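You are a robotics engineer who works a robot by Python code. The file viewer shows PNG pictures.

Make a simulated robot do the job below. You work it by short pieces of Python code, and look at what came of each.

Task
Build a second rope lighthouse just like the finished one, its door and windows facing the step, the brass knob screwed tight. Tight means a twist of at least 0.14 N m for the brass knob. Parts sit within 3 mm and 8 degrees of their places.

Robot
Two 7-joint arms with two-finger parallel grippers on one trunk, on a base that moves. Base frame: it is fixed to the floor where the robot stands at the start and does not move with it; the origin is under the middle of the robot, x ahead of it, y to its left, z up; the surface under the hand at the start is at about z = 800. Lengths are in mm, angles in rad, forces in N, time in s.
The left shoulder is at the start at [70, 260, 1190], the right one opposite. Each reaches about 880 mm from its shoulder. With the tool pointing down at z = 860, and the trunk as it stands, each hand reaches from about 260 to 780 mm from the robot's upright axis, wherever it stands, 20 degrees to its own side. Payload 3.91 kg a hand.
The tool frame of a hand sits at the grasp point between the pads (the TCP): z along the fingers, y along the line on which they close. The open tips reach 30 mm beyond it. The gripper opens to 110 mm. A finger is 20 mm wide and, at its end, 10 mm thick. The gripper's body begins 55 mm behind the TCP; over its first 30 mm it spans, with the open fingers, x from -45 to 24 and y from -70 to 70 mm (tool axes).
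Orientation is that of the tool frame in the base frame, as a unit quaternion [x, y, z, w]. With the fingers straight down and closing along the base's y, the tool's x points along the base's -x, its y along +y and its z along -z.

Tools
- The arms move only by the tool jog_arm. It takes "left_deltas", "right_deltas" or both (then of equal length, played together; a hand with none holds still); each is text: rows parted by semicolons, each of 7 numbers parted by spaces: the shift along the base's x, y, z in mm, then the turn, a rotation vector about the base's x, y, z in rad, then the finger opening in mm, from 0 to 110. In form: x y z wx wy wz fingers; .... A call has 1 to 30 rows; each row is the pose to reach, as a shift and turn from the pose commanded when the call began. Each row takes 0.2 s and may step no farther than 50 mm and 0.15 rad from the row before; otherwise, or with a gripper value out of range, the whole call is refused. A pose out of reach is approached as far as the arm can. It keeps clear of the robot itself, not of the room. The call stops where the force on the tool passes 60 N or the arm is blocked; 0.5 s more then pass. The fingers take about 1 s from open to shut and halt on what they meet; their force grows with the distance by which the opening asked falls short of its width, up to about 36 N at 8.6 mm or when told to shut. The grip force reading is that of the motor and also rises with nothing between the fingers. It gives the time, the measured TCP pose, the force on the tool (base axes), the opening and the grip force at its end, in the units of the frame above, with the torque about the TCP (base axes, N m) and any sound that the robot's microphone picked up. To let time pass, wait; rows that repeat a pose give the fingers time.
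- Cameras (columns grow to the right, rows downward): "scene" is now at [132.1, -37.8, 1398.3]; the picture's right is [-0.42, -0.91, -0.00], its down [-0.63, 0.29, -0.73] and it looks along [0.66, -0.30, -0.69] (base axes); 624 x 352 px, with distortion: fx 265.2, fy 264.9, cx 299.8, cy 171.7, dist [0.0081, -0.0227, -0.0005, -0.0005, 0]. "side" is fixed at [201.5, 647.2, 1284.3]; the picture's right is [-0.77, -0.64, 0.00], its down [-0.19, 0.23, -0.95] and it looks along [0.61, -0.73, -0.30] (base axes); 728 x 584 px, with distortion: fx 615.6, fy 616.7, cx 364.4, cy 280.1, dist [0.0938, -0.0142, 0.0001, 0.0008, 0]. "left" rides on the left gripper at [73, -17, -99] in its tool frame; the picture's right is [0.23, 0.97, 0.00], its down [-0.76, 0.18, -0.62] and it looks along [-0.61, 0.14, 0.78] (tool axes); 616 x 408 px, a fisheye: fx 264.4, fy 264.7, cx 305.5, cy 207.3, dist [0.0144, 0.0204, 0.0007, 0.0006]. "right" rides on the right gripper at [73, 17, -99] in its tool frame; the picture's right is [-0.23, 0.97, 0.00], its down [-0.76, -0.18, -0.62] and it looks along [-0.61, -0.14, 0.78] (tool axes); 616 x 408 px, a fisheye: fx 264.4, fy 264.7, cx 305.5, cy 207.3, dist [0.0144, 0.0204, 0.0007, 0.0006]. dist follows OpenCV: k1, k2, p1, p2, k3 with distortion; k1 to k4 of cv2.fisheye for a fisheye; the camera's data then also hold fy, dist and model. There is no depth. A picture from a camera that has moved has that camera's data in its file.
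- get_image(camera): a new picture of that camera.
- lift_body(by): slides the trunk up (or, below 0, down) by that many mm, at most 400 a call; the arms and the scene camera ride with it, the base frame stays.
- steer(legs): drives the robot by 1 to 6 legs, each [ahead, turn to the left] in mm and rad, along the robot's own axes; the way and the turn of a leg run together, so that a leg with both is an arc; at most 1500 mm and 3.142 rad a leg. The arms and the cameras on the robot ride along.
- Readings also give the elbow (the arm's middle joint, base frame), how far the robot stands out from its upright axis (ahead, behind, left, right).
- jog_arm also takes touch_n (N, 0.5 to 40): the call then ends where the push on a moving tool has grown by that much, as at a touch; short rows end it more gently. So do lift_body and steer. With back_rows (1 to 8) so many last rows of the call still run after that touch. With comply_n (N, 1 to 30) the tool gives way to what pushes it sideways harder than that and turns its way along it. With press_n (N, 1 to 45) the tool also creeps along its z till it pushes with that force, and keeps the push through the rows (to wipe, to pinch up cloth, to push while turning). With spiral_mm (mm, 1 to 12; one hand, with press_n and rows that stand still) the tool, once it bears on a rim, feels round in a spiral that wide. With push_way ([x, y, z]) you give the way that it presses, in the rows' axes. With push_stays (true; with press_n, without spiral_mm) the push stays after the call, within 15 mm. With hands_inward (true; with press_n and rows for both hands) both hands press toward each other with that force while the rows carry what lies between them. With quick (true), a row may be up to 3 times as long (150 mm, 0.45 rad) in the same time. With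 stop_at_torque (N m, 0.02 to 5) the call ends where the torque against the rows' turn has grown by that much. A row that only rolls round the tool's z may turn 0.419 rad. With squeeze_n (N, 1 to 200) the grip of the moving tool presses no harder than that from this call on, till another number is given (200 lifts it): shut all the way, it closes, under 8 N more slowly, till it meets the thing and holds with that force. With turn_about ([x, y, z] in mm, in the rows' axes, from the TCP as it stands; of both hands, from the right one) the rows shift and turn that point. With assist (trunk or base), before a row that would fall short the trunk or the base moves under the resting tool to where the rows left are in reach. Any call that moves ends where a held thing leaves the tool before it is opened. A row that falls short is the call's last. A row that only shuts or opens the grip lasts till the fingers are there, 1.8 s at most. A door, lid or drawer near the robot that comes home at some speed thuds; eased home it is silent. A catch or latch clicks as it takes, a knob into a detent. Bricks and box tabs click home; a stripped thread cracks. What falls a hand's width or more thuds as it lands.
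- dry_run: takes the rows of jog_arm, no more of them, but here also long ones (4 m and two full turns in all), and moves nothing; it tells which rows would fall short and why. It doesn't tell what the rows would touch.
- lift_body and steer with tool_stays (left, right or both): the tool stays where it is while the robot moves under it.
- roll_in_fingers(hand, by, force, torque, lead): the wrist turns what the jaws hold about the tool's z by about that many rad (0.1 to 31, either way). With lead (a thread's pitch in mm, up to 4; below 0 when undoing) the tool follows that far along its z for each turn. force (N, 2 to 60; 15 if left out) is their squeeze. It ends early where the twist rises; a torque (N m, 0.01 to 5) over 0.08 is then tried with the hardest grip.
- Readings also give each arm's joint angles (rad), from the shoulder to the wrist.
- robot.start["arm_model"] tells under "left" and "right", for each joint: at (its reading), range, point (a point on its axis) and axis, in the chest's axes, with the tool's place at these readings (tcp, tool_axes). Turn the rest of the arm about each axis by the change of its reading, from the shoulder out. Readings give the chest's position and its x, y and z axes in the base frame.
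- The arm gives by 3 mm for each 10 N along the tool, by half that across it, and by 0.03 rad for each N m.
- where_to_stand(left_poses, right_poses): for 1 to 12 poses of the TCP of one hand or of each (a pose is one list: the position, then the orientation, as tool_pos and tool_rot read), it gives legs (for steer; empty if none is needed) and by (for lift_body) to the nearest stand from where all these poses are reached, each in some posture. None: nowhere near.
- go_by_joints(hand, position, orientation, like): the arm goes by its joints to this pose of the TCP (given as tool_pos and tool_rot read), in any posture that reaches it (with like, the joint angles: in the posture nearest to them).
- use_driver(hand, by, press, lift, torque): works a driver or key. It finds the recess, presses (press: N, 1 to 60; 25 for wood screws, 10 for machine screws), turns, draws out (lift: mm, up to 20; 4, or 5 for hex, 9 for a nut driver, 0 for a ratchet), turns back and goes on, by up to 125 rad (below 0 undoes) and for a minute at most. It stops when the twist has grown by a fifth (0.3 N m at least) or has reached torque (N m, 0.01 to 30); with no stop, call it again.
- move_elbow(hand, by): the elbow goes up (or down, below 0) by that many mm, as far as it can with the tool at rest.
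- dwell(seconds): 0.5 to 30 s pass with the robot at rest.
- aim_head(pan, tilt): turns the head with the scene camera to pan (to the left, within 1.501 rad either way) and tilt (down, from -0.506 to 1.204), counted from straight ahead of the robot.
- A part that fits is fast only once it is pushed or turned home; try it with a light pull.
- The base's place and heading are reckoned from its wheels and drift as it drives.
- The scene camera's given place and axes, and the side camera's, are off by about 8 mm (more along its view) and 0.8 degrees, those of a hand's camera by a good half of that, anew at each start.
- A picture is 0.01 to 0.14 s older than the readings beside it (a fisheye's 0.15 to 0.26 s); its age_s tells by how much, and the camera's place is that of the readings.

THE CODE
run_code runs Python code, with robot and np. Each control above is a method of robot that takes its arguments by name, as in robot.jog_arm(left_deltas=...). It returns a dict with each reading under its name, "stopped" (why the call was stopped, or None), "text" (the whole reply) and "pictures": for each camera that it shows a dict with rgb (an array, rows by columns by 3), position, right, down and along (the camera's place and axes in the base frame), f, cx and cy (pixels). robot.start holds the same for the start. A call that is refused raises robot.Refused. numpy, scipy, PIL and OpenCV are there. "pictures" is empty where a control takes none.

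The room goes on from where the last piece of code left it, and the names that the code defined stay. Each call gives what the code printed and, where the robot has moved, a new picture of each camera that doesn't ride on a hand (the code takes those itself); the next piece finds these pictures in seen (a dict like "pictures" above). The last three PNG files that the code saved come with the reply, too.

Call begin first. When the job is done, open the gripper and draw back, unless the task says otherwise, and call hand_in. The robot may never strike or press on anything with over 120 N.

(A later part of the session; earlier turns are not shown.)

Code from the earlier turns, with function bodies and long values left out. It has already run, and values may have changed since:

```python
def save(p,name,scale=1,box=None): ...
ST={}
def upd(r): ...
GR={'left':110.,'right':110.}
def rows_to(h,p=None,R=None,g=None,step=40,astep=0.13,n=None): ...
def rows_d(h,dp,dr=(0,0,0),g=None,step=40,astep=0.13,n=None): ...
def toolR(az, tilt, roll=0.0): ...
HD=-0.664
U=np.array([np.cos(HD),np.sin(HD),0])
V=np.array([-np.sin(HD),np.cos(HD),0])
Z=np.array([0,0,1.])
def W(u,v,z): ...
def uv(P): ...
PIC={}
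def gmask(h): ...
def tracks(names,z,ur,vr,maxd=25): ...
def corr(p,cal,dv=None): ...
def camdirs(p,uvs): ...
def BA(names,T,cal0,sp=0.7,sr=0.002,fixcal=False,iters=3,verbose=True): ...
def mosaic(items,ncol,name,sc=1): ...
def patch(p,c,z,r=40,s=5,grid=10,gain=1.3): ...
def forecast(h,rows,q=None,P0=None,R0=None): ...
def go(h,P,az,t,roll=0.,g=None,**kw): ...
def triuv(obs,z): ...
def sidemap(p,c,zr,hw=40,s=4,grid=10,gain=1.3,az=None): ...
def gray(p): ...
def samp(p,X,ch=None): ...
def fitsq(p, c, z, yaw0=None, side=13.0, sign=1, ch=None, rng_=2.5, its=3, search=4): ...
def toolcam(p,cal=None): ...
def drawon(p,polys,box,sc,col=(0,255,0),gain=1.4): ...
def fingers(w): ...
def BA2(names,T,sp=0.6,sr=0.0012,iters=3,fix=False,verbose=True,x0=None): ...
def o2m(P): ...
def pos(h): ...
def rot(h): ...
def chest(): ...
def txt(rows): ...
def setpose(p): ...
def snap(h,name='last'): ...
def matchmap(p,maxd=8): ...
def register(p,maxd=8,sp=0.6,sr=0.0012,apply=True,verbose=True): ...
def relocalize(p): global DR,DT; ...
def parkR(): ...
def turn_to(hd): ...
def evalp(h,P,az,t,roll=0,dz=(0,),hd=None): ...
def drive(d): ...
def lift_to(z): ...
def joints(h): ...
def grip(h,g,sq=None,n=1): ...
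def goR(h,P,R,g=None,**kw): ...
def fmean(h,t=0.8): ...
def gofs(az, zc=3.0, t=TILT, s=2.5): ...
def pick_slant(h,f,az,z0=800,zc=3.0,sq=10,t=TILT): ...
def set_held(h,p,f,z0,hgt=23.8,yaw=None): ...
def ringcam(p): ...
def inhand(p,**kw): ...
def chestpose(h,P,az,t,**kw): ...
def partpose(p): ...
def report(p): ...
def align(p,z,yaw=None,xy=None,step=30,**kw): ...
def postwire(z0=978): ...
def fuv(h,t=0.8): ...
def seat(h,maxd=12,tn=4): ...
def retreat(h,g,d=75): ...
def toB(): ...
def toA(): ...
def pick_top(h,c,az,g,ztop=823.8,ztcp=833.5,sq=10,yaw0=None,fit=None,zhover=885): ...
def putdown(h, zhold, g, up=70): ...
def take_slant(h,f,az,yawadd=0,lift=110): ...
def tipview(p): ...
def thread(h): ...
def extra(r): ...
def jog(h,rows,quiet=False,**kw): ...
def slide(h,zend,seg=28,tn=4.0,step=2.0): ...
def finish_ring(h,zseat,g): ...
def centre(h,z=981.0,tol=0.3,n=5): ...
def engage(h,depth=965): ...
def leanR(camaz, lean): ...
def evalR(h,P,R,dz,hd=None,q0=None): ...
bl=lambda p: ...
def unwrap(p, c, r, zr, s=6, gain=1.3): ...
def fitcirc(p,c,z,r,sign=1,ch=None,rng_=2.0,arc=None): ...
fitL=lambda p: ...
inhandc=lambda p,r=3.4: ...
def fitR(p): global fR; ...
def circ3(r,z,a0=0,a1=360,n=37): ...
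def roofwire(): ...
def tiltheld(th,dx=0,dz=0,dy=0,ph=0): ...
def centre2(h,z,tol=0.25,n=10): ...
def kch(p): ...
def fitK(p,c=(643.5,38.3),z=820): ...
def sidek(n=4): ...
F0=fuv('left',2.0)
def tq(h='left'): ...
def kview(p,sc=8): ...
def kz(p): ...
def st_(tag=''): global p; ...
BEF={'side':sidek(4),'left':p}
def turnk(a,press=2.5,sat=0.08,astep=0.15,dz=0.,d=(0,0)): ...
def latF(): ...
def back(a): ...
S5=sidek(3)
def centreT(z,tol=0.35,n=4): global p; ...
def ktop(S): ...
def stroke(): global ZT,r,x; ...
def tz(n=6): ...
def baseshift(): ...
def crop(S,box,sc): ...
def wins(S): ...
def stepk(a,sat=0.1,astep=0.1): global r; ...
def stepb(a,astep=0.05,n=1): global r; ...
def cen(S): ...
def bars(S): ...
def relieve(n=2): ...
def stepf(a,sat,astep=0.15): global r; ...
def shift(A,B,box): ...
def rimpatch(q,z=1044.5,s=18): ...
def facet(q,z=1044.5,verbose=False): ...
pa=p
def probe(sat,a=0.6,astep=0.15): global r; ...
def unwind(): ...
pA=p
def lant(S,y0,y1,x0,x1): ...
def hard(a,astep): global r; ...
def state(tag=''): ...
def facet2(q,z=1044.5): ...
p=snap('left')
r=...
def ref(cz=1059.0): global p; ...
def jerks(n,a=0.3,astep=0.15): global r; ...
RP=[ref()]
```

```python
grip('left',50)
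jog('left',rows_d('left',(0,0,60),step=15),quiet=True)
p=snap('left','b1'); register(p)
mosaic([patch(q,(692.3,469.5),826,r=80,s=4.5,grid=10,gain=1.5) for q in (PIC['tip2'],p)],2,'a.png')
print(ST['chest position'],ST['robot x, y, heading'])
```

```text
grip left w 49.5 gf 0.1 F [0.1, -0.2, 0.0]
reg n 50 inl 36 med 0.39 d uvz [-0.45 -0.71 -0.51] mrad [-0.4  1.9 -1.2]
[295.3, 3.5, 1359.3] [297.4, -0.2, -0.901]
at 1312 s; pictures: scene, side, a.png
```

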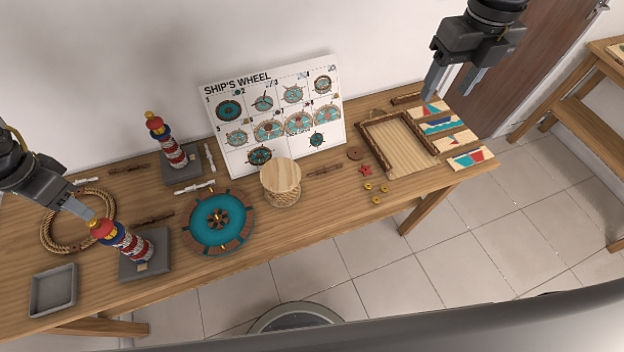

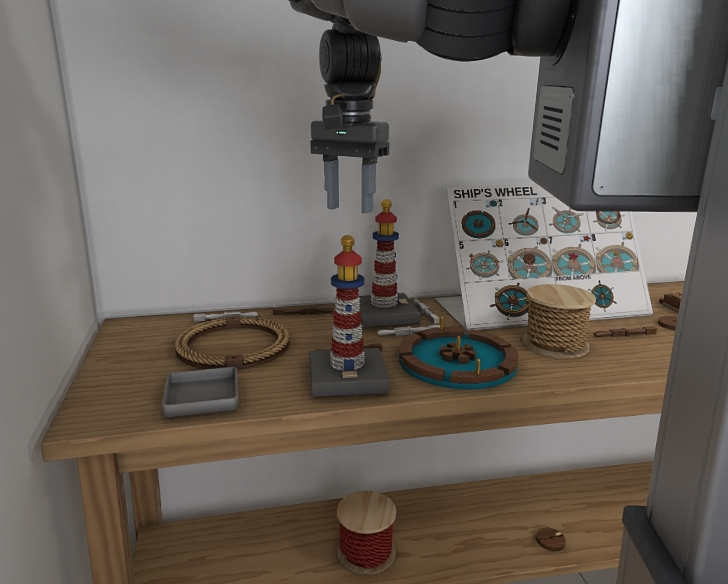

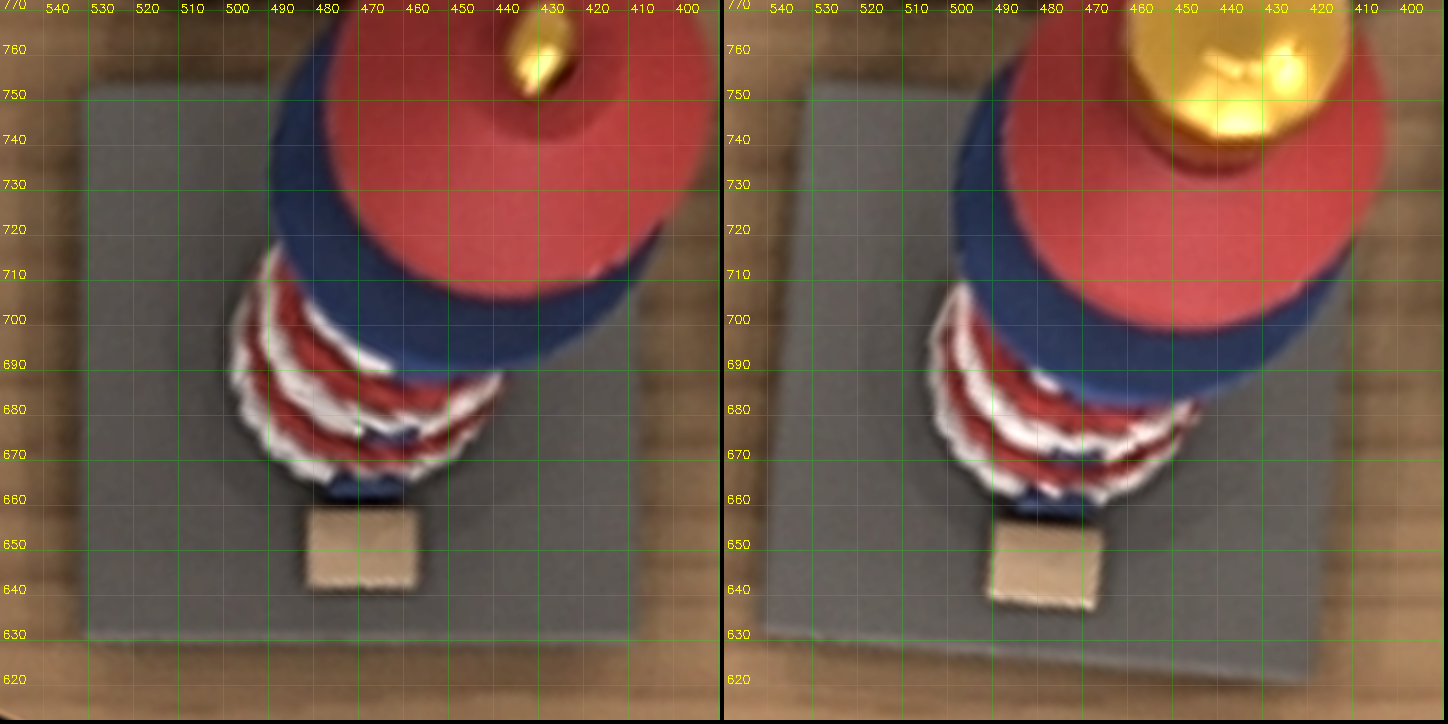

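```python
for hd in (-0.3,-0.45,-0.6):
    print('HD',hd)
    for az,t in ((0.9,0.7),(1.1,0.7),(0.6,0.7),(0.9,1.0)):
        evalp('right',(650,418,850),az,t,dz=(1260,1320,1380),hd=hd)
    evalR('left',(690,472,1060),toolR(HD+2.44,0),(1260,1320,1380),hd=hd)
```

```text
HD -0.3
right (650, 418, 850) 0.9 0.7
     z1260 m0.54 elb[647.  39. 990.] j5[ 625.  270. 1022.] q[ 0.8  0.1 -1.3  1.8 -0.8 -1.2 -1.4]
     z1320 m0.57 elb[ 640.   25. 1041.] j5[ 608.  255. 1014.] q[ 0.7  0.2 -1.5  1.6 -0.3 -1.1 -1.7]
     z1380 m0.55 elb[ 626.   30. 1089.] j5[ 596.  251. 1016.] q[ 0.7  0.1 -1.6  1.5 -0.1 -1.  -1.9]
right (650, 418, 850) 1.1 0.7
     z1260 m0.60 elb[ 687.   31. 1033.] j5[ 642.  261. 1033.] q[ 0.9  0.2 -1.5  1.8 -0.8 -1.  -1.4]
     z1320 m0.61 elb[ 649.   12. 1046.] j5[ 630.  244. 1019.] q[ 0.7  0.2 -1.4  1.6 -0.4 -0.9 -1.8]
     z1380 m0.59 elb[ 630.   16. 1090.] j5[ 617.  239. 1021.] q[ 0.7  0.2 -1.5  1.5 -0.2 -0.8 -2. ]
right (650, 418, 850) 0.6 0.7
     z1260 m0.49 elb[607.  45. 958.] j5[568. 275. 980.] q[ 0.6  0.1 -1.4  1.7 -0.  -1.5 -2. ]
     z1320 m0.49 elb[ 634.   56. 1043.] j5[ 587.  284. 1014.] q[ 0.7  0.1 -1.5  1.6 -0.3 -1.3 -1.5]
     z1380 m0.47 elb[ 608.   56. 1083.] j5[ 566.  274. 1009.] q[ 0.7  0.1 -1.6  1.4  0.1 -1.2 -1.7]
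right (650, 418, 850) 0.9 1.0
     z1260 m0.62 elb[644.   8. 981.] j5[553. 218. 931.] q[ 0.7  0.2 -1.7  1.8  0.6 -1.1 -2.4]
     z1320 m0.60 elb[ 607.    3. 1011.] j5[543. 217. 941.] q[ 0.6  0.2 -1.7  1.6  0.6 -0.9 -2.4]
     z1380 m0.55 elb[ 595.   16. 1064.] j5[541. 216. 954.] q[ 0.6  0.1 -1.8  1.4  0.6 -0.8 -2.3]
  hd -0.3 z1260 m0.38 elb[ 511.  605. 1426.] j5[ 661.  460. 1321.] j6[ 690.  472. 1250.] q[ 2.1  0.2 -2.2  1.7 -1.   0.4  2. ]
  hd -0.3 z1320 m0.37 elb[ 529.  610. 1440.] j5[ 669.  463. 1324.] j6[ 690.  472. 1250.] q[ 1.9  0.2 -2.2  1.7 -1.   0.3  2. ]
  hd -0.3 z1380 m0.35 elb[ 540.  626. 1424.] j5[ 681.  467. 1327.] j6[ 690.  472. 1250.] q[ 1.7  0.2 -2.   1.6 -1.1  0.1  1.9]
HD -0.45
right (650, 418, 850) 0.9 0.7
     z1260 m0.41 elb[614.  28. 994.] j5[ 616.  261. 1018.] q[ 0.8  0.  -1.3  1.6 -0.7 -1.2 -1.6]
     z1320 m0.43 elb[ 608.   21. 1047.] j5[ 602.  253. 1017.] q[ 0.8  0.  -1.5  1.5 -0.4 -1.  -1.8]
     z1380 m0.40 elb[ 578.   24. 1082.] j5[ 586.  248. 1016.] q[ 0.7  0.  -1.6  1.3 -0.1 -0.9 -2. ]
right (650, 418, 850) 1.1 0.7
     z1260 m0.45 elb[ 649.   20. 1031.] j5[ 635.  254. 1032.] q[ 0.9  0.1 -1.5  1.6 -0.7 -0.9 -1.6]
     z1320 m0.46 elb[ 609.    8. 1044.] j5[ 622.  241. 1020.] q[ 0.7  0.1 -1.4  1.5 -0.5 -0.9 -1.9]
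     z1380 m0.43 elb[ 576.   12. 1078.] j5[ 607.  236. 1019.] q[ 0.6  0.  -1.4  1.3 -0.3 -0.8 -2.2]
right (650, 418, 850) 0.6 0.7
     z1260 m0.35 elb[567.  40. 959.] j5[561. 273. 982.] q[ 0.6 -0.  -1.4  1.6 -0.1 -1.4 -2. ]
     z1320 m0.36 elb[ 579.   41. 1028.] j5[ 565.  273. 1001.] q[ 0.7 -0.  -1.5  1.5 -0.1 -1.3 -1.8]
     z1380 m0.33 elb[ 557.   49. 1075.] j5[ 551.  272. 1006.] q[ 0.6 -0.1 -1.6  1.3  0.1 -1.1 -1.9]
right (650, 418, 850) 0.9 1.0
     z1260 m0.50 elb[607.  -8. 979.] j5[554. 216. 940.] q[ 0.7  0.1 -1.7  1.7  0.4 -1.  -2.3]
     z1320 m0.48 elb[ 560.   -9. 1003.] j5[538. 217. 946.] q[ 0.6  0.1 -1.6  1.5  0.4 -0.8 -2.4]
     z1380 m0.43 elb[ 553.    7. 1062.] j5[536. 217. 959.] q[ 0.6  0.  -1.7  1.3  0.4 -0.7 -2.3]
  hd -0.45 z1260 m0.34 elb[ 537.  627. 1432.] j5[ 665.  464. 1323.] j6[ 690.  472. 1250.] q[ 2.1  0.4 -2.2  1.9 -1.   0.3  2.1]
  hd -0.45 z1320 m0.34 elb[ 557.  631. 1444.] j5[ 674.  467. 1326.] j6[ 690.  472. 1250.] q[ 2.   0.4 -2.2  1.9 -1.   0.2  2.1]
  hd -0.45 z1380 m0.41 elb[ 570.  642. 1438.] j5[ 684.  470. 1327.] j6[ 690.  472. 1250.] q[ 1.8  0.4 -2.1  1.8 -1.1  0.1  2. ]
HD -0.6
right (650, 418, 850) 0.9 0.7
     z1260 m0.28 elb[566.  22. 988.] j5[ 604.  252. 1011.] q[ 0.7 -0.1 -1.3  1.5 -0.6 -1.1 -1.8]
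     z1320 m0.29 elb[ 561.   19. 1042.] j5[ 592.  249. 1015.] q[ 0.7 -0.1 -1.5  1.4 -0.4 -1.  -1.9]
     z1380 m0.26 elb[ 526.   26. 1077.] j5[ 574.  247. 1014.] q[ 0.6 -0.1 -1.5  1.2 -0.2 -0.8 -2.2]
right (650, 418, 850) 1.1 0.7
     z1260 m0.30 elb[ 618.   16. 1043.] j5[ 628.  250. 1034.] q[ 0.9 -0.1 -1.5  1.5 -0.7 -0.8 -1.6]
     z1320 m0.31 elb[ 577.   11. 1054.] j5[ 616.  240. 1023.] q[ 0.8 -0.1 -1.5  1.4 -0.5 -0.8 -2. ]
     z1380 m0.28 elb[ 534.   19. 1080.] j5[ 599.  236. 1020.] q[ 0.6 -0.1 -1.4  1.2 -0.3 -0.7 -2.3]
right (650, 418, 850) 0.6 0.7
     z1260 m0.22 elb[541.  40. 973.] j5[563. 273. 992.] q[ 0.7 -0.2 -1.4  1.5 -0.2 -1.3 -1.9]
     z1320 m0.23 elb[ 526.   40. 1022.] j5[548. 271. 996.] q[ 0.6 -0.2 -1.5  1.3 -0.  -1.2 -2.1]
     z1380 m0.19 elb[ 516.   51. 1080.] j5[ 543.  273. 1008.] q[ 0.6 -0.2 -1.6  1.1  0.1 -1.  -2. ]
right (650, 418, 850) 0.9 1.0
     z1260 m0.38 elb[557. -17. 969.] j5[548. 216. 944.] q[ 0.7 -0.  -1.6  1.6  0.2 -0.9 -2.3]
     z1320 m0.36 elb[ 534.  -10. 1013.] j5[539. 216. 952.] q[ 0.6 -0.  -1.7  1.4  0.3 -0.8 -2.3]
     z1380 m0.31 elb[ 502.    6. 1056.] j5[528. 219. 963.] q[ 0.5 -0.1 -1.6  1.2  0.3 -0.6 -2.4]
  hd -0.6 z1260 m0.36 elb[ 563.  653. 1419.] j5[ 670.  467. 1325.] j6[ 690.  472. 1250.] q[ 2.1  0.6 -2.2  2.1 -1.1  0.3  2.2]
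  hd -0.6 z1320 m0.35 elb[ 584.  659. 1425.] j5[ 681.  469. 1327.] j6[ 690.  472. 1250.] q[ 1.9  0.6 -2.2  2.  -1.1  0.1  2.2]
  hd -0.6 z1380 m0.33 elb[ 596.  662. 1426.] j5[ 691.  472. 1328.] j6[ 690.  472. 1250.] q[ 1.8  0.6 -2.1  2.  -1.1 -0.   2.1]
at 1312 s; pictures: none, as the robot has not moved
```

```python
jog('left',rows_d('left',(0,0,40),step=20),quiet=True)
r=upd(robot.steer(legs=[[0,-0.45-ST['robot x, y, heading'][2]]],tool_stays='left')); extra(r)
print(r['stopped'],ST['robot x, y, heading'],uv(pos('left')).round(),uv(ST['left_elbow']).round(),uv(pos('right')).round(),ST['left_joint angles'],ST['chest position'])
p=snap('left'); relocalize(p); register(p); print(uv(p['tp']))
```

```text
None [298.6, 3.6, -0.455] [ 694.  468. 1157.] [ 544.  643. 1492.] [ 755.  -14. 1257.] [1.998, 0.407, -2.025, 1.855, -1.199, 0.305, 2.084] [295.2, 1.2, 1356.8]
reg n 93 inl 27 med 5.73 d uvz [-1.74  0.03 -0.01] mrad [-0.3  0.2  0.4]
DR -0.0017 DT [-0.1  1.1  0. ]
reg n 55 inl 33 med 0.72 d uvz [-0.01  0.01  0.01] mrad [-0.1 -0.  -0.1]
[ 692.567  468.741 1158.025]
at 1318 s; pictures: scene, side
```

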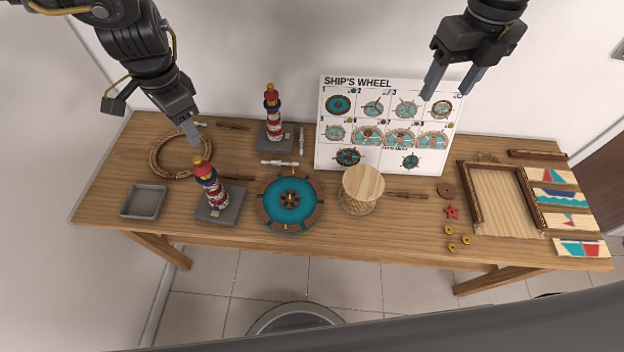

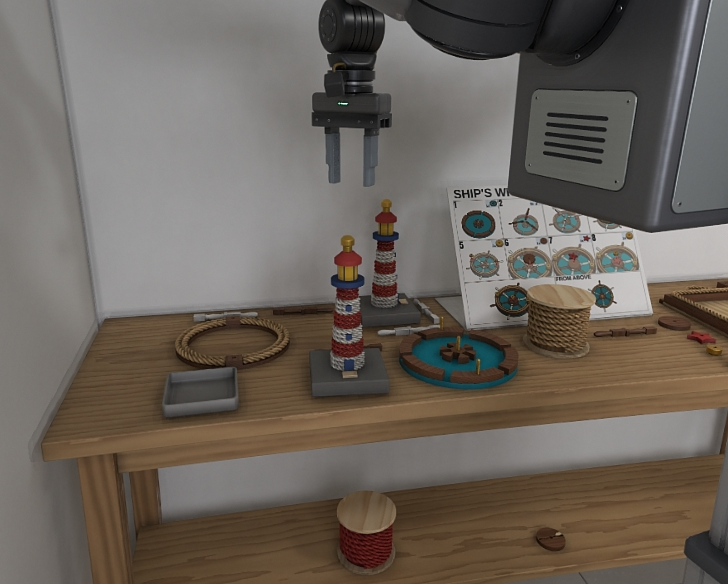

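```python
def show(h,P,az,t,g=None):
    rows=rows_to(h,W(*P),toolR(HD+az,t),g,40,0.13); q,E,M=forecast(h,rows); print('rows',len(rows),'margin',M.min().round(2),'q',q.round(2),'elb min z',E[:,3,2].min().round(),'elb end',uv(E[-1,3]).round(),'max u',(E[:,3:6]@U).max().round())
show('right',(660,100,1130),0.7,0.35)
go('right',(660,100,1130),0.7,0.35,g=40)
show('right',(600,260,1000),0.9,0.7)
go('right',(600,260,1000),0.9,0.7)
show('right',(615,380,905),0.9,0.7)
go('right',(615,380,905),0.9,0.7,step=25)
pr=snap('right','rb'); register(pr); print(uv(pr['tp']))
save(pr,'a.png',1.5)
save(patch(pr,(688,470),826,r=85,s=5,grid=10,gain=1.5),'b.png')
```

```text
rows 5 margin 0.0 q [ 1.99  0.48 -2.03  2.51 -1.09 -0.33 -0.1 ] elb min z 1486.0 elb end [ 703. -136. 1486.] max u 723.0
right uv [ 659.   104.1 1131.2] elb [ 677.  -92. 1551.] fc [ 703. -136. 1486.] q [ 2.19  0.33 -2.36  2.51 -0.74 -0.38 -0.15] F [-0.7, 1.0, -0.8] w 40.4
rows 6 margin 0.01 q [ 1.68 -0.18 -2.4   2.27 -0.77 -1.11 -0.04] elb min z 1377.0 elb end [ 696.  107. 1377.] max u 708.0
right uv [601.4 256.7 998. ] elb [ 709.   72. 1340.] fc [ 696.  107. 1377.] q [ 1.59 -0.07 -2.26  2.28 -0.93 -1.11 -0.1 ] F [0.4, -0.1, -0.2] w 40.4
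rows 4 margin 0.2 q [ 1.35 -0.2  -2.28  1.71 -0.55 -0.93 -0.61] elb min z 1258.0 elb end [ 678.  114. 1258.] max u 711.0
right uv [615.8 380.4 905.2] elb [ 682.   84. 1230.] fc [ 677.  117. 1261.] q [ 1.26 -0.12 -2.15  1.72 -0.57 -0.97 -0.76] F [1.4, 0.3, -0.1] w 40.4
reg n 13 inl 7 med 0.95 d uvz [-0.04  0.32 -0.16] mrad [0.3 0.  0.3]
[616.247 380.041 905.66 ]
at 1326 s; pictures: scene, side, a.png, b.png
```

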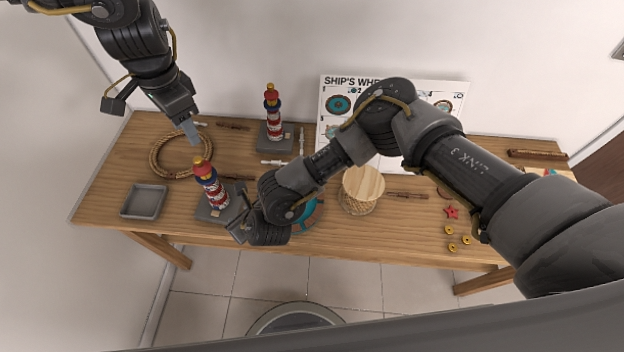

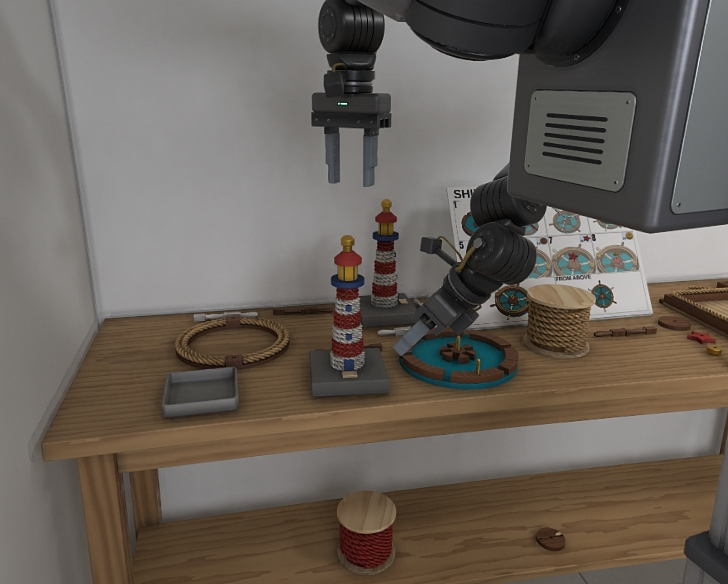

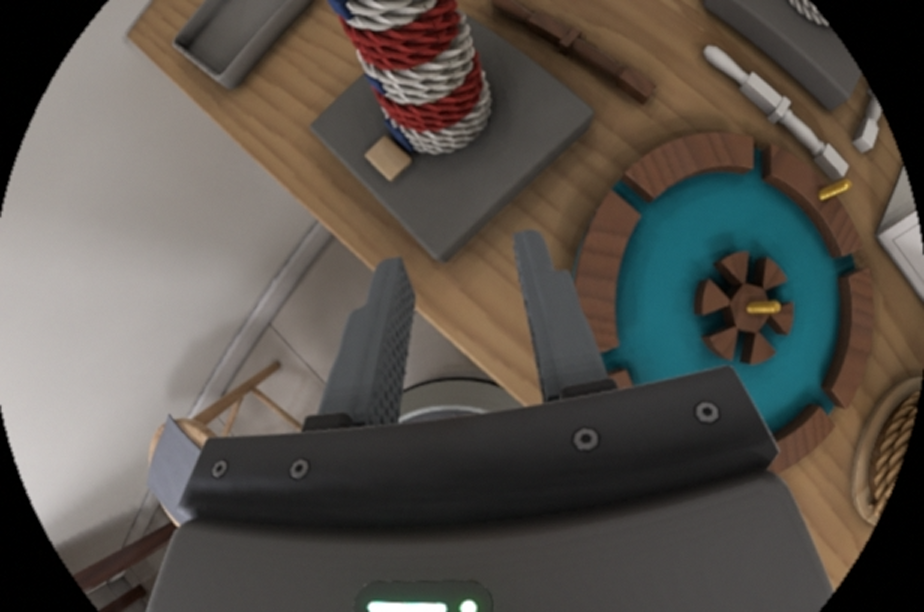

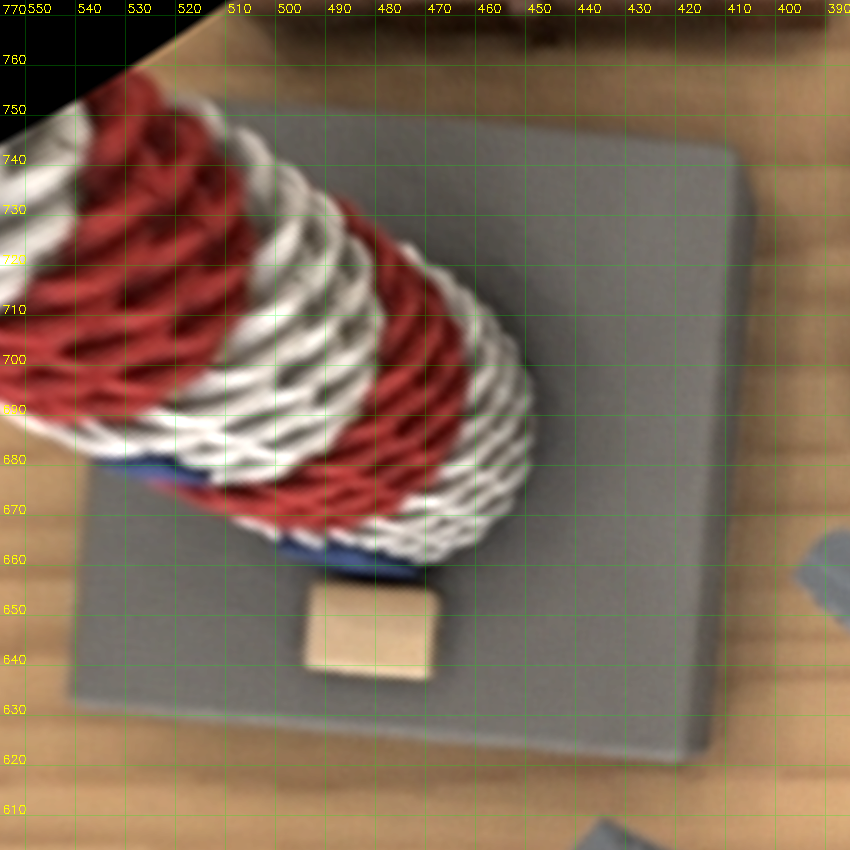

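```python
SB=sidek(4)
go('right',(645.5,424.5,875),0.9,0.7,g=24,step=15)
pr=snap('right','rb'); register(pr); print(uv(pr['tp']))
FR0=fuv('right',1.0)
r=jog('right',rows_d('right',(0,0,-26),step=2),touch_n=4,quiet=True)
print(uv(pos('right')).round(1),r['stopped'])
if r['stopped']:
    r=jog('right',[[0,0,0,0,0,0,GR['right']]]*8,quiet=True,press_n=20,push_way=[0,0,-1],push_stays=True)
    print(r['stopped'],uv(pos('right')).round(1),(fuv('right',1.0)-FR0).round(1))
pr=snap('right','rb'); save(pr,'a.png',1.5)
S=sidek(2); print(shift(SB,S,(305,368,345,402)),shift(SB,S,(331,250,364,290)))
```

```text
right uv [646.6 423.1 873.8] elb [ 662.  100. 1202.] fc [ 662.  115. 1218.] q [ 1.17 -0.17 -2.13  1.44 -0.45 -0.84 -0.97] F [0.6, 0.0, 0.4] w 26.1
reg n 14 inl 7 med 0.86 d uvz [-0.1  -0.32 -0.32] mrad [ 0.   0.5 -0.2]
[645.667 423.543 874.705]
  STOP stopped in row 12 (right hand): the force on the tool changed by as much as [645.8 423.5 857. ] [-0.1, -0.3, 0.7]
[645.8 423.5 857. ] stopped in row 12 (right hand): the force on the tool changed by as much as was asked; the commanded pose now lies on the row's line, as far along as the tool got
None [645.3 423.3 856.7] [ 0.3 -2.5 19. ]
[-0.03  0.03] [-0.01  0.  ]
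at 1335 s; pictures: scene, side, a.png
```

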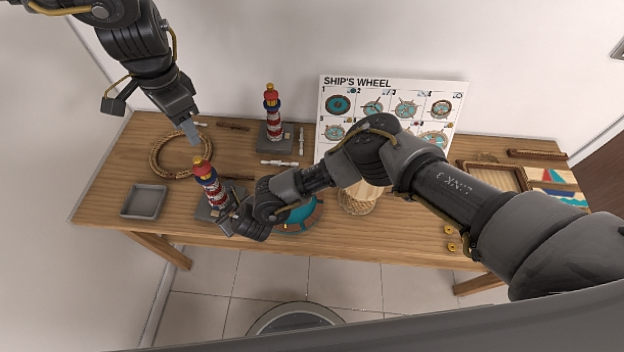

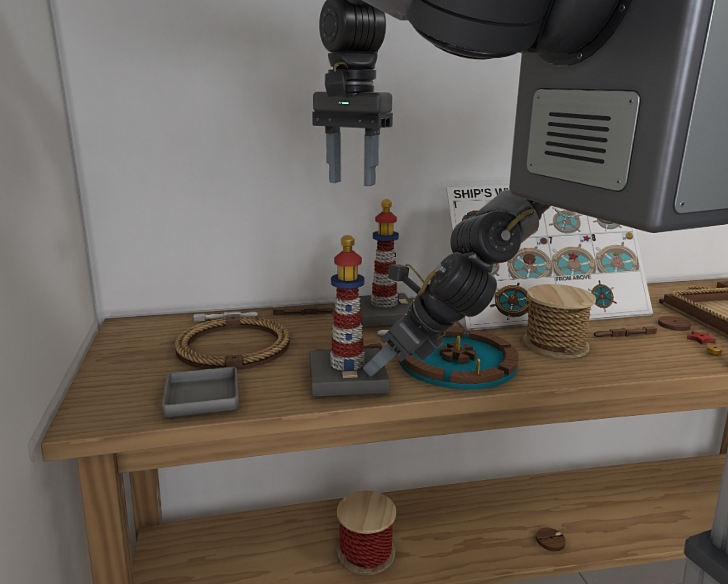

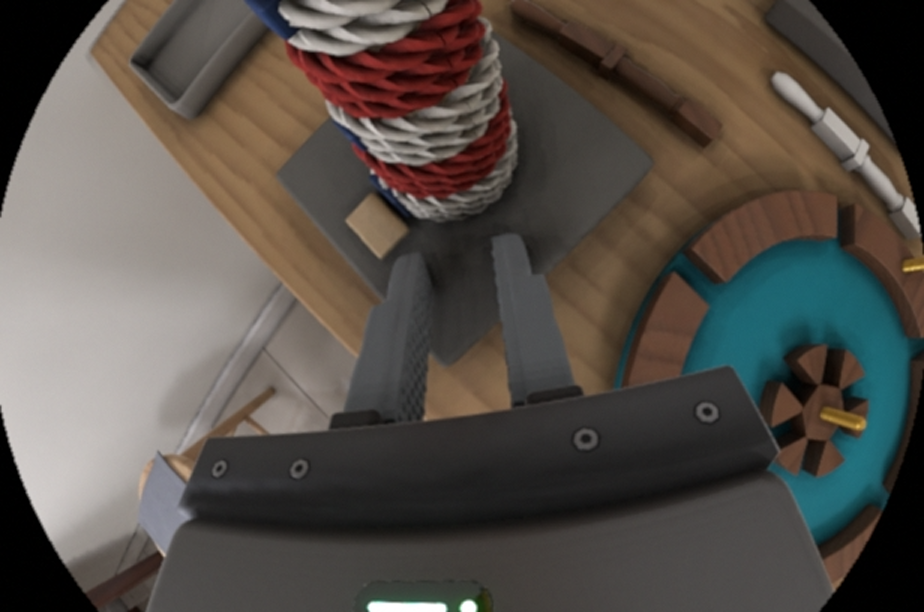

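```python
go('left',(688.5,475,1095),2.44,0.0,g=40,step=20)
p=snap('left'); register(p)
f=fitK(p,(687.7,476),1044.5); print(f.round(2),uv(p['tp']).round(2))
AX=f[:2]+np.array([0.1,-1.0])
d=W(AX[0],AX[1],1059)-p['tp']
r=jog('left',rows_d('left',d,step=4),touch_n=4,quiet=True)
p=snap('left'); register(p); f=fitK(p,f,1044.5); print(f.round(2),uv(p['tp']).round(2))
AX=f[:2]+np.array([0.1,-1.0]); centreT(1059,tol=0.4)
print('right F',(fuv('right',1.0)-FR0).round(1),'q',ST['left_joint angles']); F0=fuv('left',1.5); print(F0)
mosaic([patch(p,AX,1044.5,r=16,s=16,grid=5,gain=1.4),kz(p)],2,'a.png')
```

```text
left uv [ 689.1  478.3 1094.4] elb [ 556.  650. 1450.] fc [ 555.  648. 1454.] q [ 1.87  0.42 -2.06  1.85 -1.15  0.17  2.05] F [0.4, -0.9, 1.1] w 39.8
reg n 37 inl 26 med 0.41 d uvz [0.62 0.49 0.23] mrad [ 0.1 -1.6  0.2]
[687.58 474.52   0.    21.3    0.15] [ 687.36  477.13 1093.56]
reg n 46 inl 28 med 0.49 d uvz [0.09 0.33 0.24] mrad [ 0.5 -0.9 -0.4]
[688.07 475.32   0.    21.09   0.4 ] [ 688.09  474.21 1059.62]
tcp [ 688.09  474.21 1059.62] lean deg [-0.29  0.12]
right F [ 0.3 -2.5 18.9] q [1.806, 0.403, -2.094, 1.822, -1.108, 0.112, 2.046]
[ 1.168 -0.354  0.4  ]
at 1343 s; pictures: scene, side, a.png
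```

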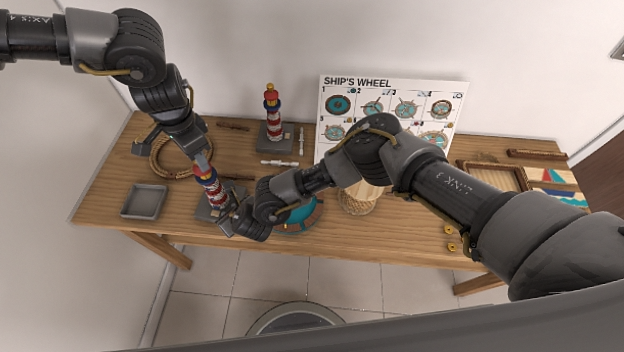

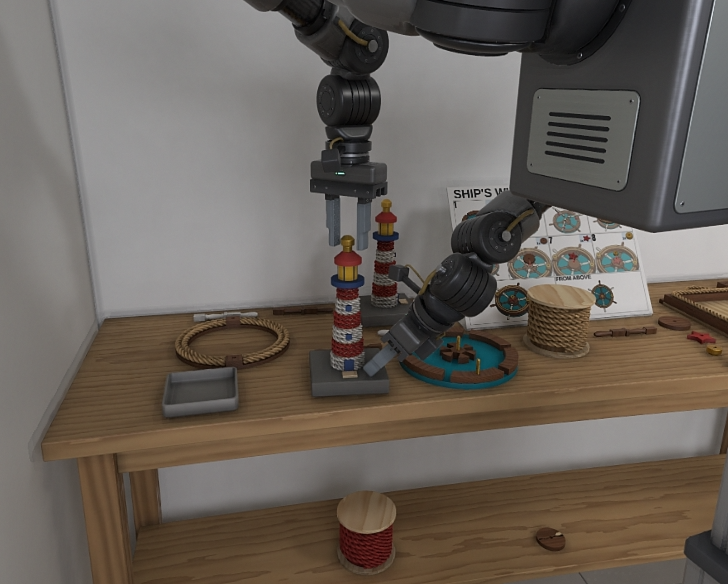

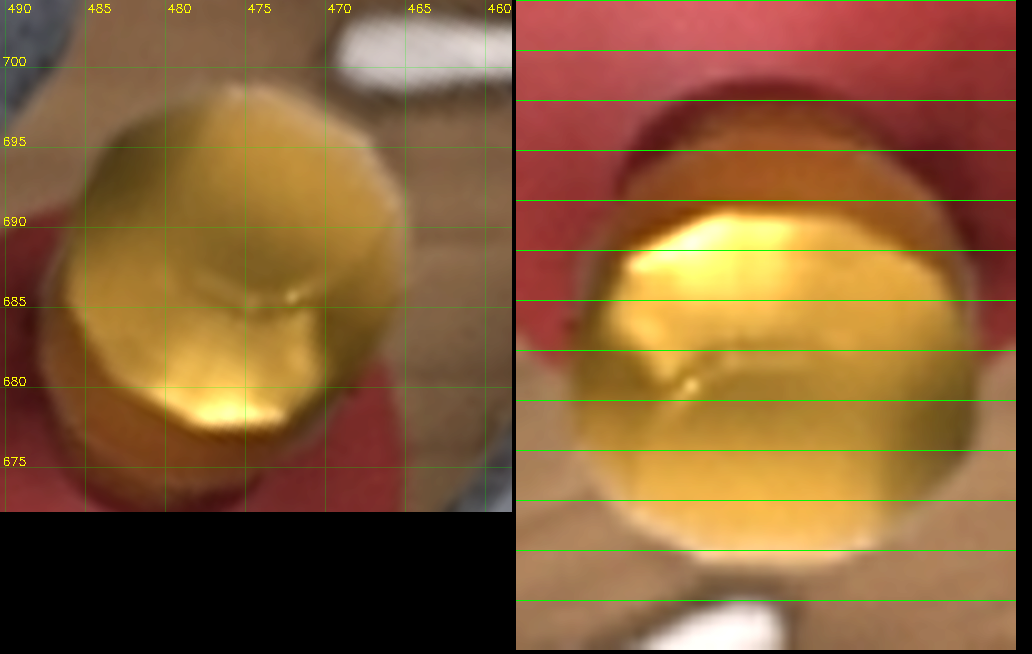

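```python
def facet2(q,z=1044.5):
    rgb=q['rgb'].astype(float); f=fitK(q,AX,z); c=f[:2]
    a=np.radians(np.arange(0,360,2.0)); N=np.stack([np.cos(a),np.sin(a)],1); n=np.linspace(-1.3,1.3,53); nm=(n[1:]+n[:-1])/2
    X=c+N[:,None]*(f[3]/2+n)[None,:,None]; X3=X[...,0:1]*U+X[...,1:2]*V+z*Z
    s=np.stack([samp(q,X3,np.sqrt(rgb[...,k]+5)) for k in range(3)],-1)
    g=np.linalg.norm(np.diff(s,axis=1),axis=2); e=((g**4)*nm).sum(1)/(g**4).sum(1); w=np.clip(g.max(1)/np.percentile(g.max(1),70),0,1)**2
    A=np.c_[tuple([np.ones(len(a))]+[fn(m*a) for m in (1,2,3,4,5,12) for fn in (np.cos,np.sin)])]
    ww=w.copy()
    for it in range(3):
        k=np.linalg.lstsq(A*ww[:,None],e*ww,rcond=None)[0]; res=e-A@k; ww=w/(1+(res/0.15)**2)
    return float(round(np.degrees(np.arctan2(k[-1],k[-2]))/12%30,1)),float(round(np.hypot(k[-1],k[-2]),3)),c.round(1)
def lantS(S):
    try: return lant(S,268,278,333,362)[-1]
    except Exception: return None
def wins(S):
    b=S[...,2]-S[...,0]; o=[]
    for (y0,y1) in ((305,311),(334,339),(360,369)):
        w=np.clip(b[y0:y1,340:360]-8,0,None).mean(0); o.append(round(float((w*np.arange(340,360)).sum()/w.sum()),2))
    return o
def ref(cz=1059.0):
    global p,AX
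    if GR['left']<30: grip('left',32)
    q=ST['left_joint angles'][6]
    if q<2.0: back(2.046-q)
    p=snap('left'); register(p,verbose=False); AX=0.5*AX+0.5*(fitK(p,AX,1044.5)[:2]+np.array([0,-0.2])); centreT(cz,tol=0.4,n=3)
    S=sidek(4); print('  REF facet',facet2(p),'knob',shift(SB,S,(341,231,355,249)),'gallery',shift(SB,S,(329,273,365,291)),'lantern',lantS(S),'win',wins(S),'base',shift(SB,S,(305,368,345,402)),'RF',(uv(np.array(ST['right_mean force']))-FR0).round(1))
    return p
AX=f[:2]+np.array([0,-0.2])
RP=[ref()]
for k in range(2):
    jerks(2); RP.append(ref())
```

```text
tcp [ 688.64  475.75 1058.73] lean deg [-0.03 -0.3 ]
  REF facet (14.6, 0.182, array([688. , 475.3])) knob [ 0.04 -0.02] gallery [-0.01  0.01] lantern 9.0 win [348.0, 348.43, 348.47] base [-0.03  0.01] RF [-0.2 -2.8 18.7]
grip left w 20.4 gf 36.1 F [-1.8, -0.4, 0.5]
F [-2.4 -1.3 -0.3]
F [-1.  -0.1 -0.2]
  end Tz [0.21, 0.18]
grip left w 32.0 gf 0.0 F [-0.7, 0.3, -0.8]
tcp [ 688.29  475.53 1058.69] lean deg [0.12 0.07]
  REF facet (16.5, 0.16, array([687.9, 475.8])) knob [-0.24 -0.01] gallery [-0.06  0.01] lantern 7.7 win [347.99, 348.38, 348.47] base [-0.03  0.01] RF [ 0.4 -3.  18.8]
grip left w 20.9 gf 35.7 F [-2.7, 0.1, 0.4]
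F [-3. -1.  0.]
F [-1.1 -0.7 -0.6]
  end Tz [0.09, 0.14]
grip left w 31.9 gf 0.1 F [0.4, 0.9, 0.4]
tcp [ 688.34  475.78 1058.69] lean deg [ 0.04 -0.33]
  REF facet (12.7, 0.208, array([688.3, 475.4])) knob [-0.34  0.02] gallery [-0.13  0.01] lantern 6.7 win [347.99, 348.35, 348.45] base [-0.11  0.03] RF [ 0.6 -3.4 18.5]
at 1368 s; pictures: scene, side
```

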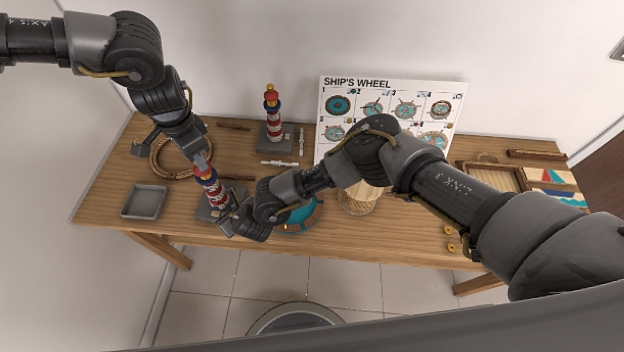

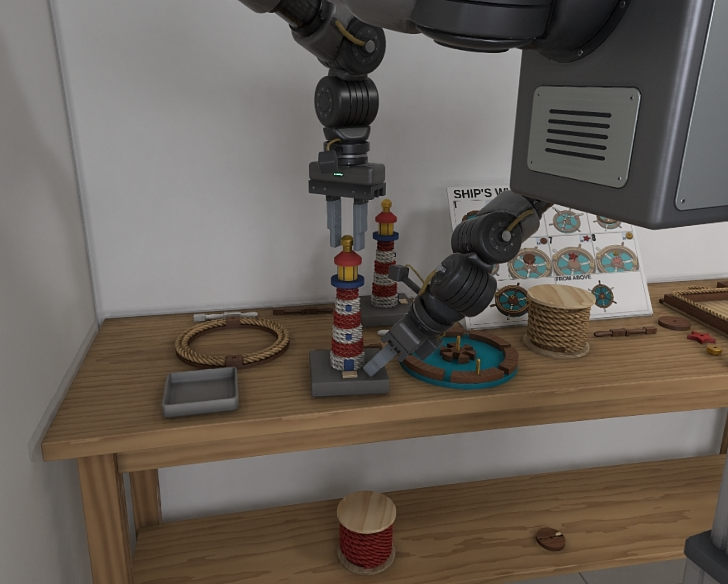

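```python
for k in range(3):
    jerks(1,a=0.262,astep=0.131); RP.append(ref())
mosaic([patch(q,facet2(q)[2],1044.5,r=13,s=14,grid=0,gain=1.4) for q in RP],3,'a.png')
```

```text
grip left w 20.6 gf 35.7 F [-0.2, -0.5, 0.3]
F [-1.2  0.2  0. ]
  end Tz [0.06]
grip left w 31.9 gf 0.0 F [0.6, -0.3, -0.2]
tcp [ 688.07  475.26 1059.02] lean deg [ 0.01 -0.01]
  REF facet (12.5, 0.171, array([688., 475.])) knob [-0.29 -0.01] gallery [-0.1  0. ] lantern 6.5 win [348.01, 348.34, 348.44] base [-0.12  0.02] RF [ 0.6 -2.9 18.8]
grip left w 20.6 gf 36.2 F [-1.8, -0.9, 0.4]
F [-2.5 -1.4 -0.5]
  end Tz [0.13]
grip left w 31.2 gf 0.1 F [0.0, 0.0, 0.3]
tcp [ 688.3   475.62 1059.25] lean deg [ 0.03 -0.19]
  REF facet (13.7, 0.124, array([688.4, 476.2])) knob [-0.19 -0.01] gallery [-0.14  0.02] lantern 6.2 win [348.0, 348.36, 348.44] base [-0.11  0.01] RF [ 0.9 -3.  18.6]
grip left w 20.7 gf 36.2 F [1.1, 0.3, 0.0]
F [-0.1  0.9 -0.1]
  end Tz [0.11]
grip left w 31.7 gf 0.1 F [0.1, 0.3, 0.0]
tcp [ 687.7   475.82 1059.51] lean deg [0.17 0.11]
  REF facet (14.2, 0.082, array([687.9, 476. ])) knob [-0.27 -0.01] gallery [-0.14  0.02] lantern 5.8 win [348.0, 348.32, 348.43] base [-0.11  0.  ] RF [ 0.2 -2.9 18.9]
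at 1390 s; pictures: scene, side, a.png
```

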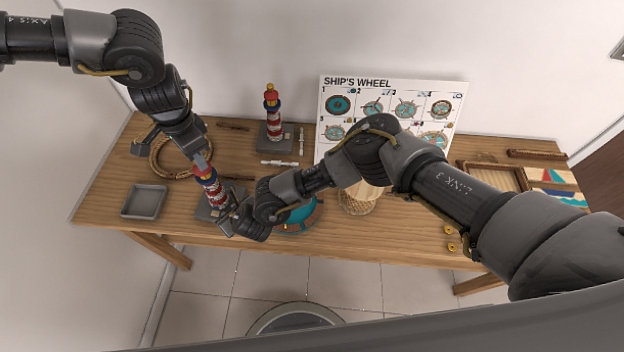

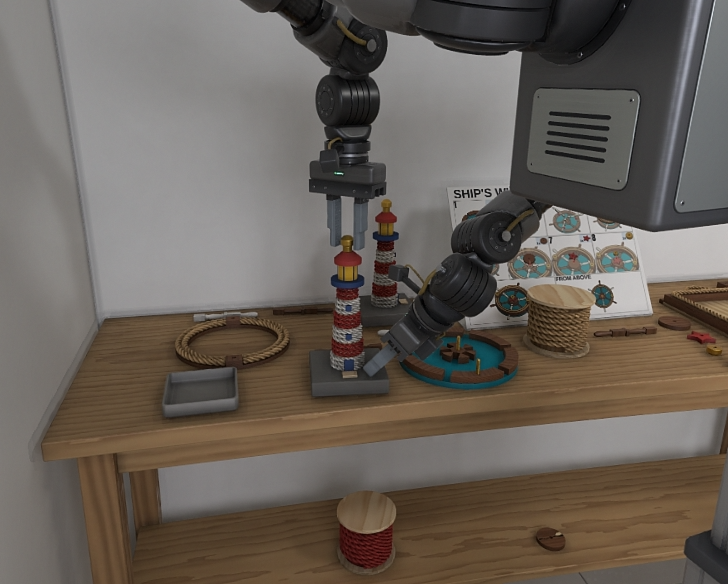

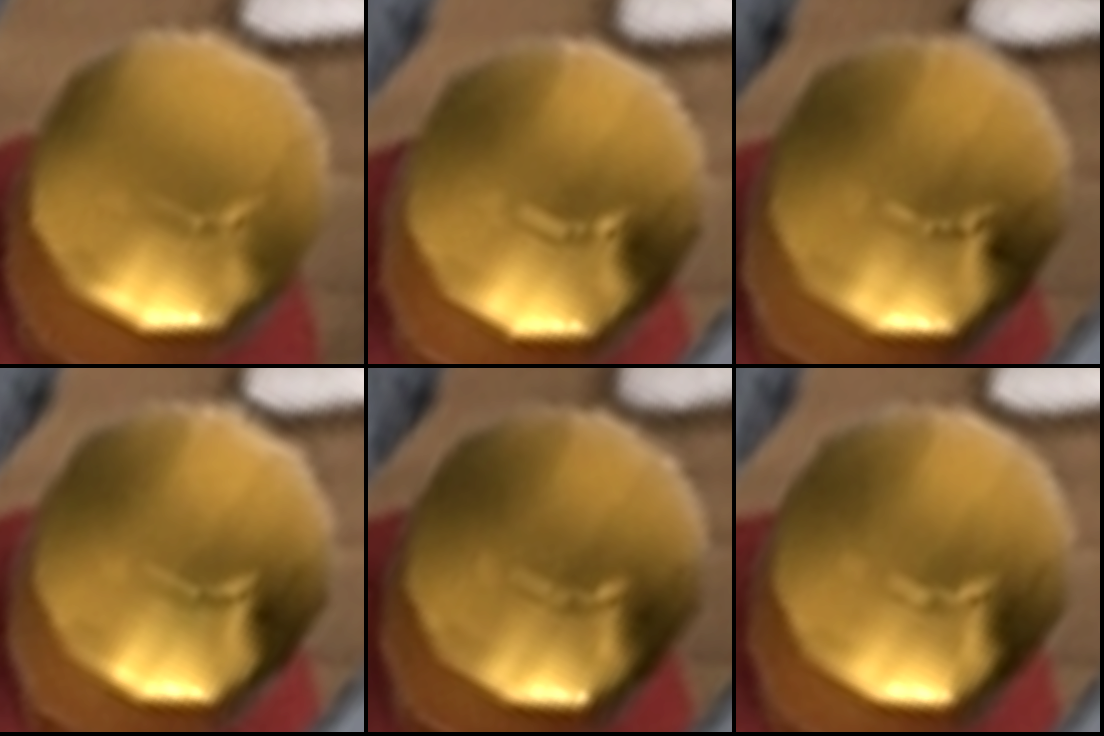

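```python
def probe2(sat,a=0.6,astep=0.15):
    global r
    grip('left',0,200); relieve(2)
    t=tz(6)[0]; q0=ST['left_joint angles'][6]
    r=jog('left',rows_d('left',(0,0,0),(0,0,-a),astep=astep),quiet=True,stop_at_torque=sat)
    print('PROBE',sat,'start Tz',round(t,3),'stopped',bool(r['stopped']),'turned',round(q0-ST['left_joint angles'][6],2),'end Tz',ST['left_wrist_torque'][2]); return bool(r['stopped'])
for sat in (0.28,0.24,0.20):
    s_=probe2(sat); RP.append(ref())
    if s_: break
```

```text
grip left w 20.4 gf 35.8 F [-2.3, -0.2, 0.2]
F [-2.2 -1.4 -0.2]
PROBE 0.28 start Tz -0.012 stopped False turned 0.58 end Tz 0.11
grip left w 31.6 gf 0.0 F [0.1, 0.1, -0.2]
tcp [ 688.69  474.93 1059.9 ] lean deg [0.01 0.23]
  REF facet (8.3, 0.096, array([688.3, 475.1])) knob [-0.16 -0.06] gallery [-0.18  0.05] lantern 5.7 win [347.99, 348.3, 348.44] base [-0.15  0.05] RF [ 0.5 -3.3 18.9]
grip left w 20.8 gf 36.0 F [-2.0, -0.1, 1.3]
F [-0.4  0.1  3.1]
  STOP stopped in row 3 (left hand): the torque grew by the amount asked; the comm [ 689.3  474.3 1059.2] [-1.3, -0.5, -0.1]
PROBE 0.24 start Tz -0.035 stopped True turned 0.14 end Tz -0.07
grip left w 31.7 gf 0.2 F [-0.3, -1.0, 0.0]
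tcp [ 687.02  475.12 1059.96] lean deg [ 0.23 -0.1 ]
  REF facet (10.7, 0.083, array([688. , 475.9])) knob [-0.14 -0.03] gallery [-0.2   0.03] lantern 5.8 win [347.98, 348.27, 348.4] base [-0.14  0.05] RF [ 0.9 -0.8 18.5]
at 1419 s; pictures: scene, side
```

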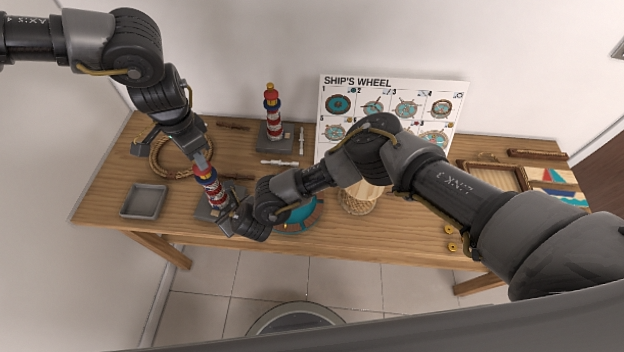

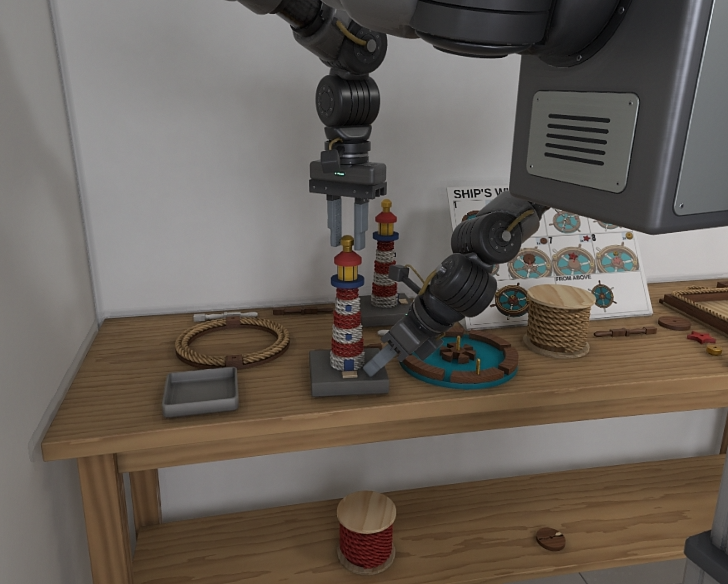

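```python
for k in range(2):
    jerks(1,a=0.785,astep=0.27); RP.append(ref())
jerks(1,a=0.785,astep=0.16); RP.append(ref())
mosaic([patch(q,facet2(q)[2],1044.5,r=13,s=14,grid=0,gain=1.4) for q in RP[-6:]],3,'a.png')
```

```text
grip left w 20.6 gf 36.4 F [1.9, 0.7, 1.0]
F [0.4 2.  0.1]
  end Tz [0.23]
grip left w 31.5 gf 0.1 F [-0.2, 0.1, 1.0]
tcp [ 687.25  476.49 1059.19] lean deg [0.06 0.33]
  REF facet (6.8, 0.174, array([687.9, 475.5])) knob [-0.41  0.04] gallery [-0.23  0.05] lantern 5.5 win [347.97, 348.27, 348.42] base [-0.14  0.05] RF [ 1.  -1.2 18.7]
grip left w 20.4 gf 36.9 F [-0.7, -1.6, -0.1]
F [-1.5 -1.6 -0.3]
  end Tz [0.23]
grip left w 31.5 gf 0.0 F [0.8, -0.2, 0.0]
tcp [ 688.3   475.91 1058.41] lean deg [0.14 0.3 ]
  REF facet (7.4, 0.11, array([688.3, 476.2])) knob [-0.32  0.03] gallery [-0.23  0.04] lantern 5.3 win [347.94, 348.26, 348.39] base [-0.16  0.04] RF [ 0.5 -3.2 19.3]
grip left w 20.4 gf 35.6 F [-2.1, -1.0, 0.0]
F [-2.  -0.6 -0.4]
  end Tz [0.16]
grip left w 31.6 gf 0.1 F [0.3, -0.2, 0.5]
tcp [ 688.29  475.94 1059.09] lean deg [0.37 0.17]
  REF facet (4.8, 0.056, array([688.5, 476. ])) knob [-0.37  0.03] gallery [-0.24  0.02] lantern 5.3 win [347.95, 348.21, 348.36] base [-0.21  0.03] RF [ 0.9 -3.4 18.7]
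at 1447 s; pictures: scene, side, a.png
```

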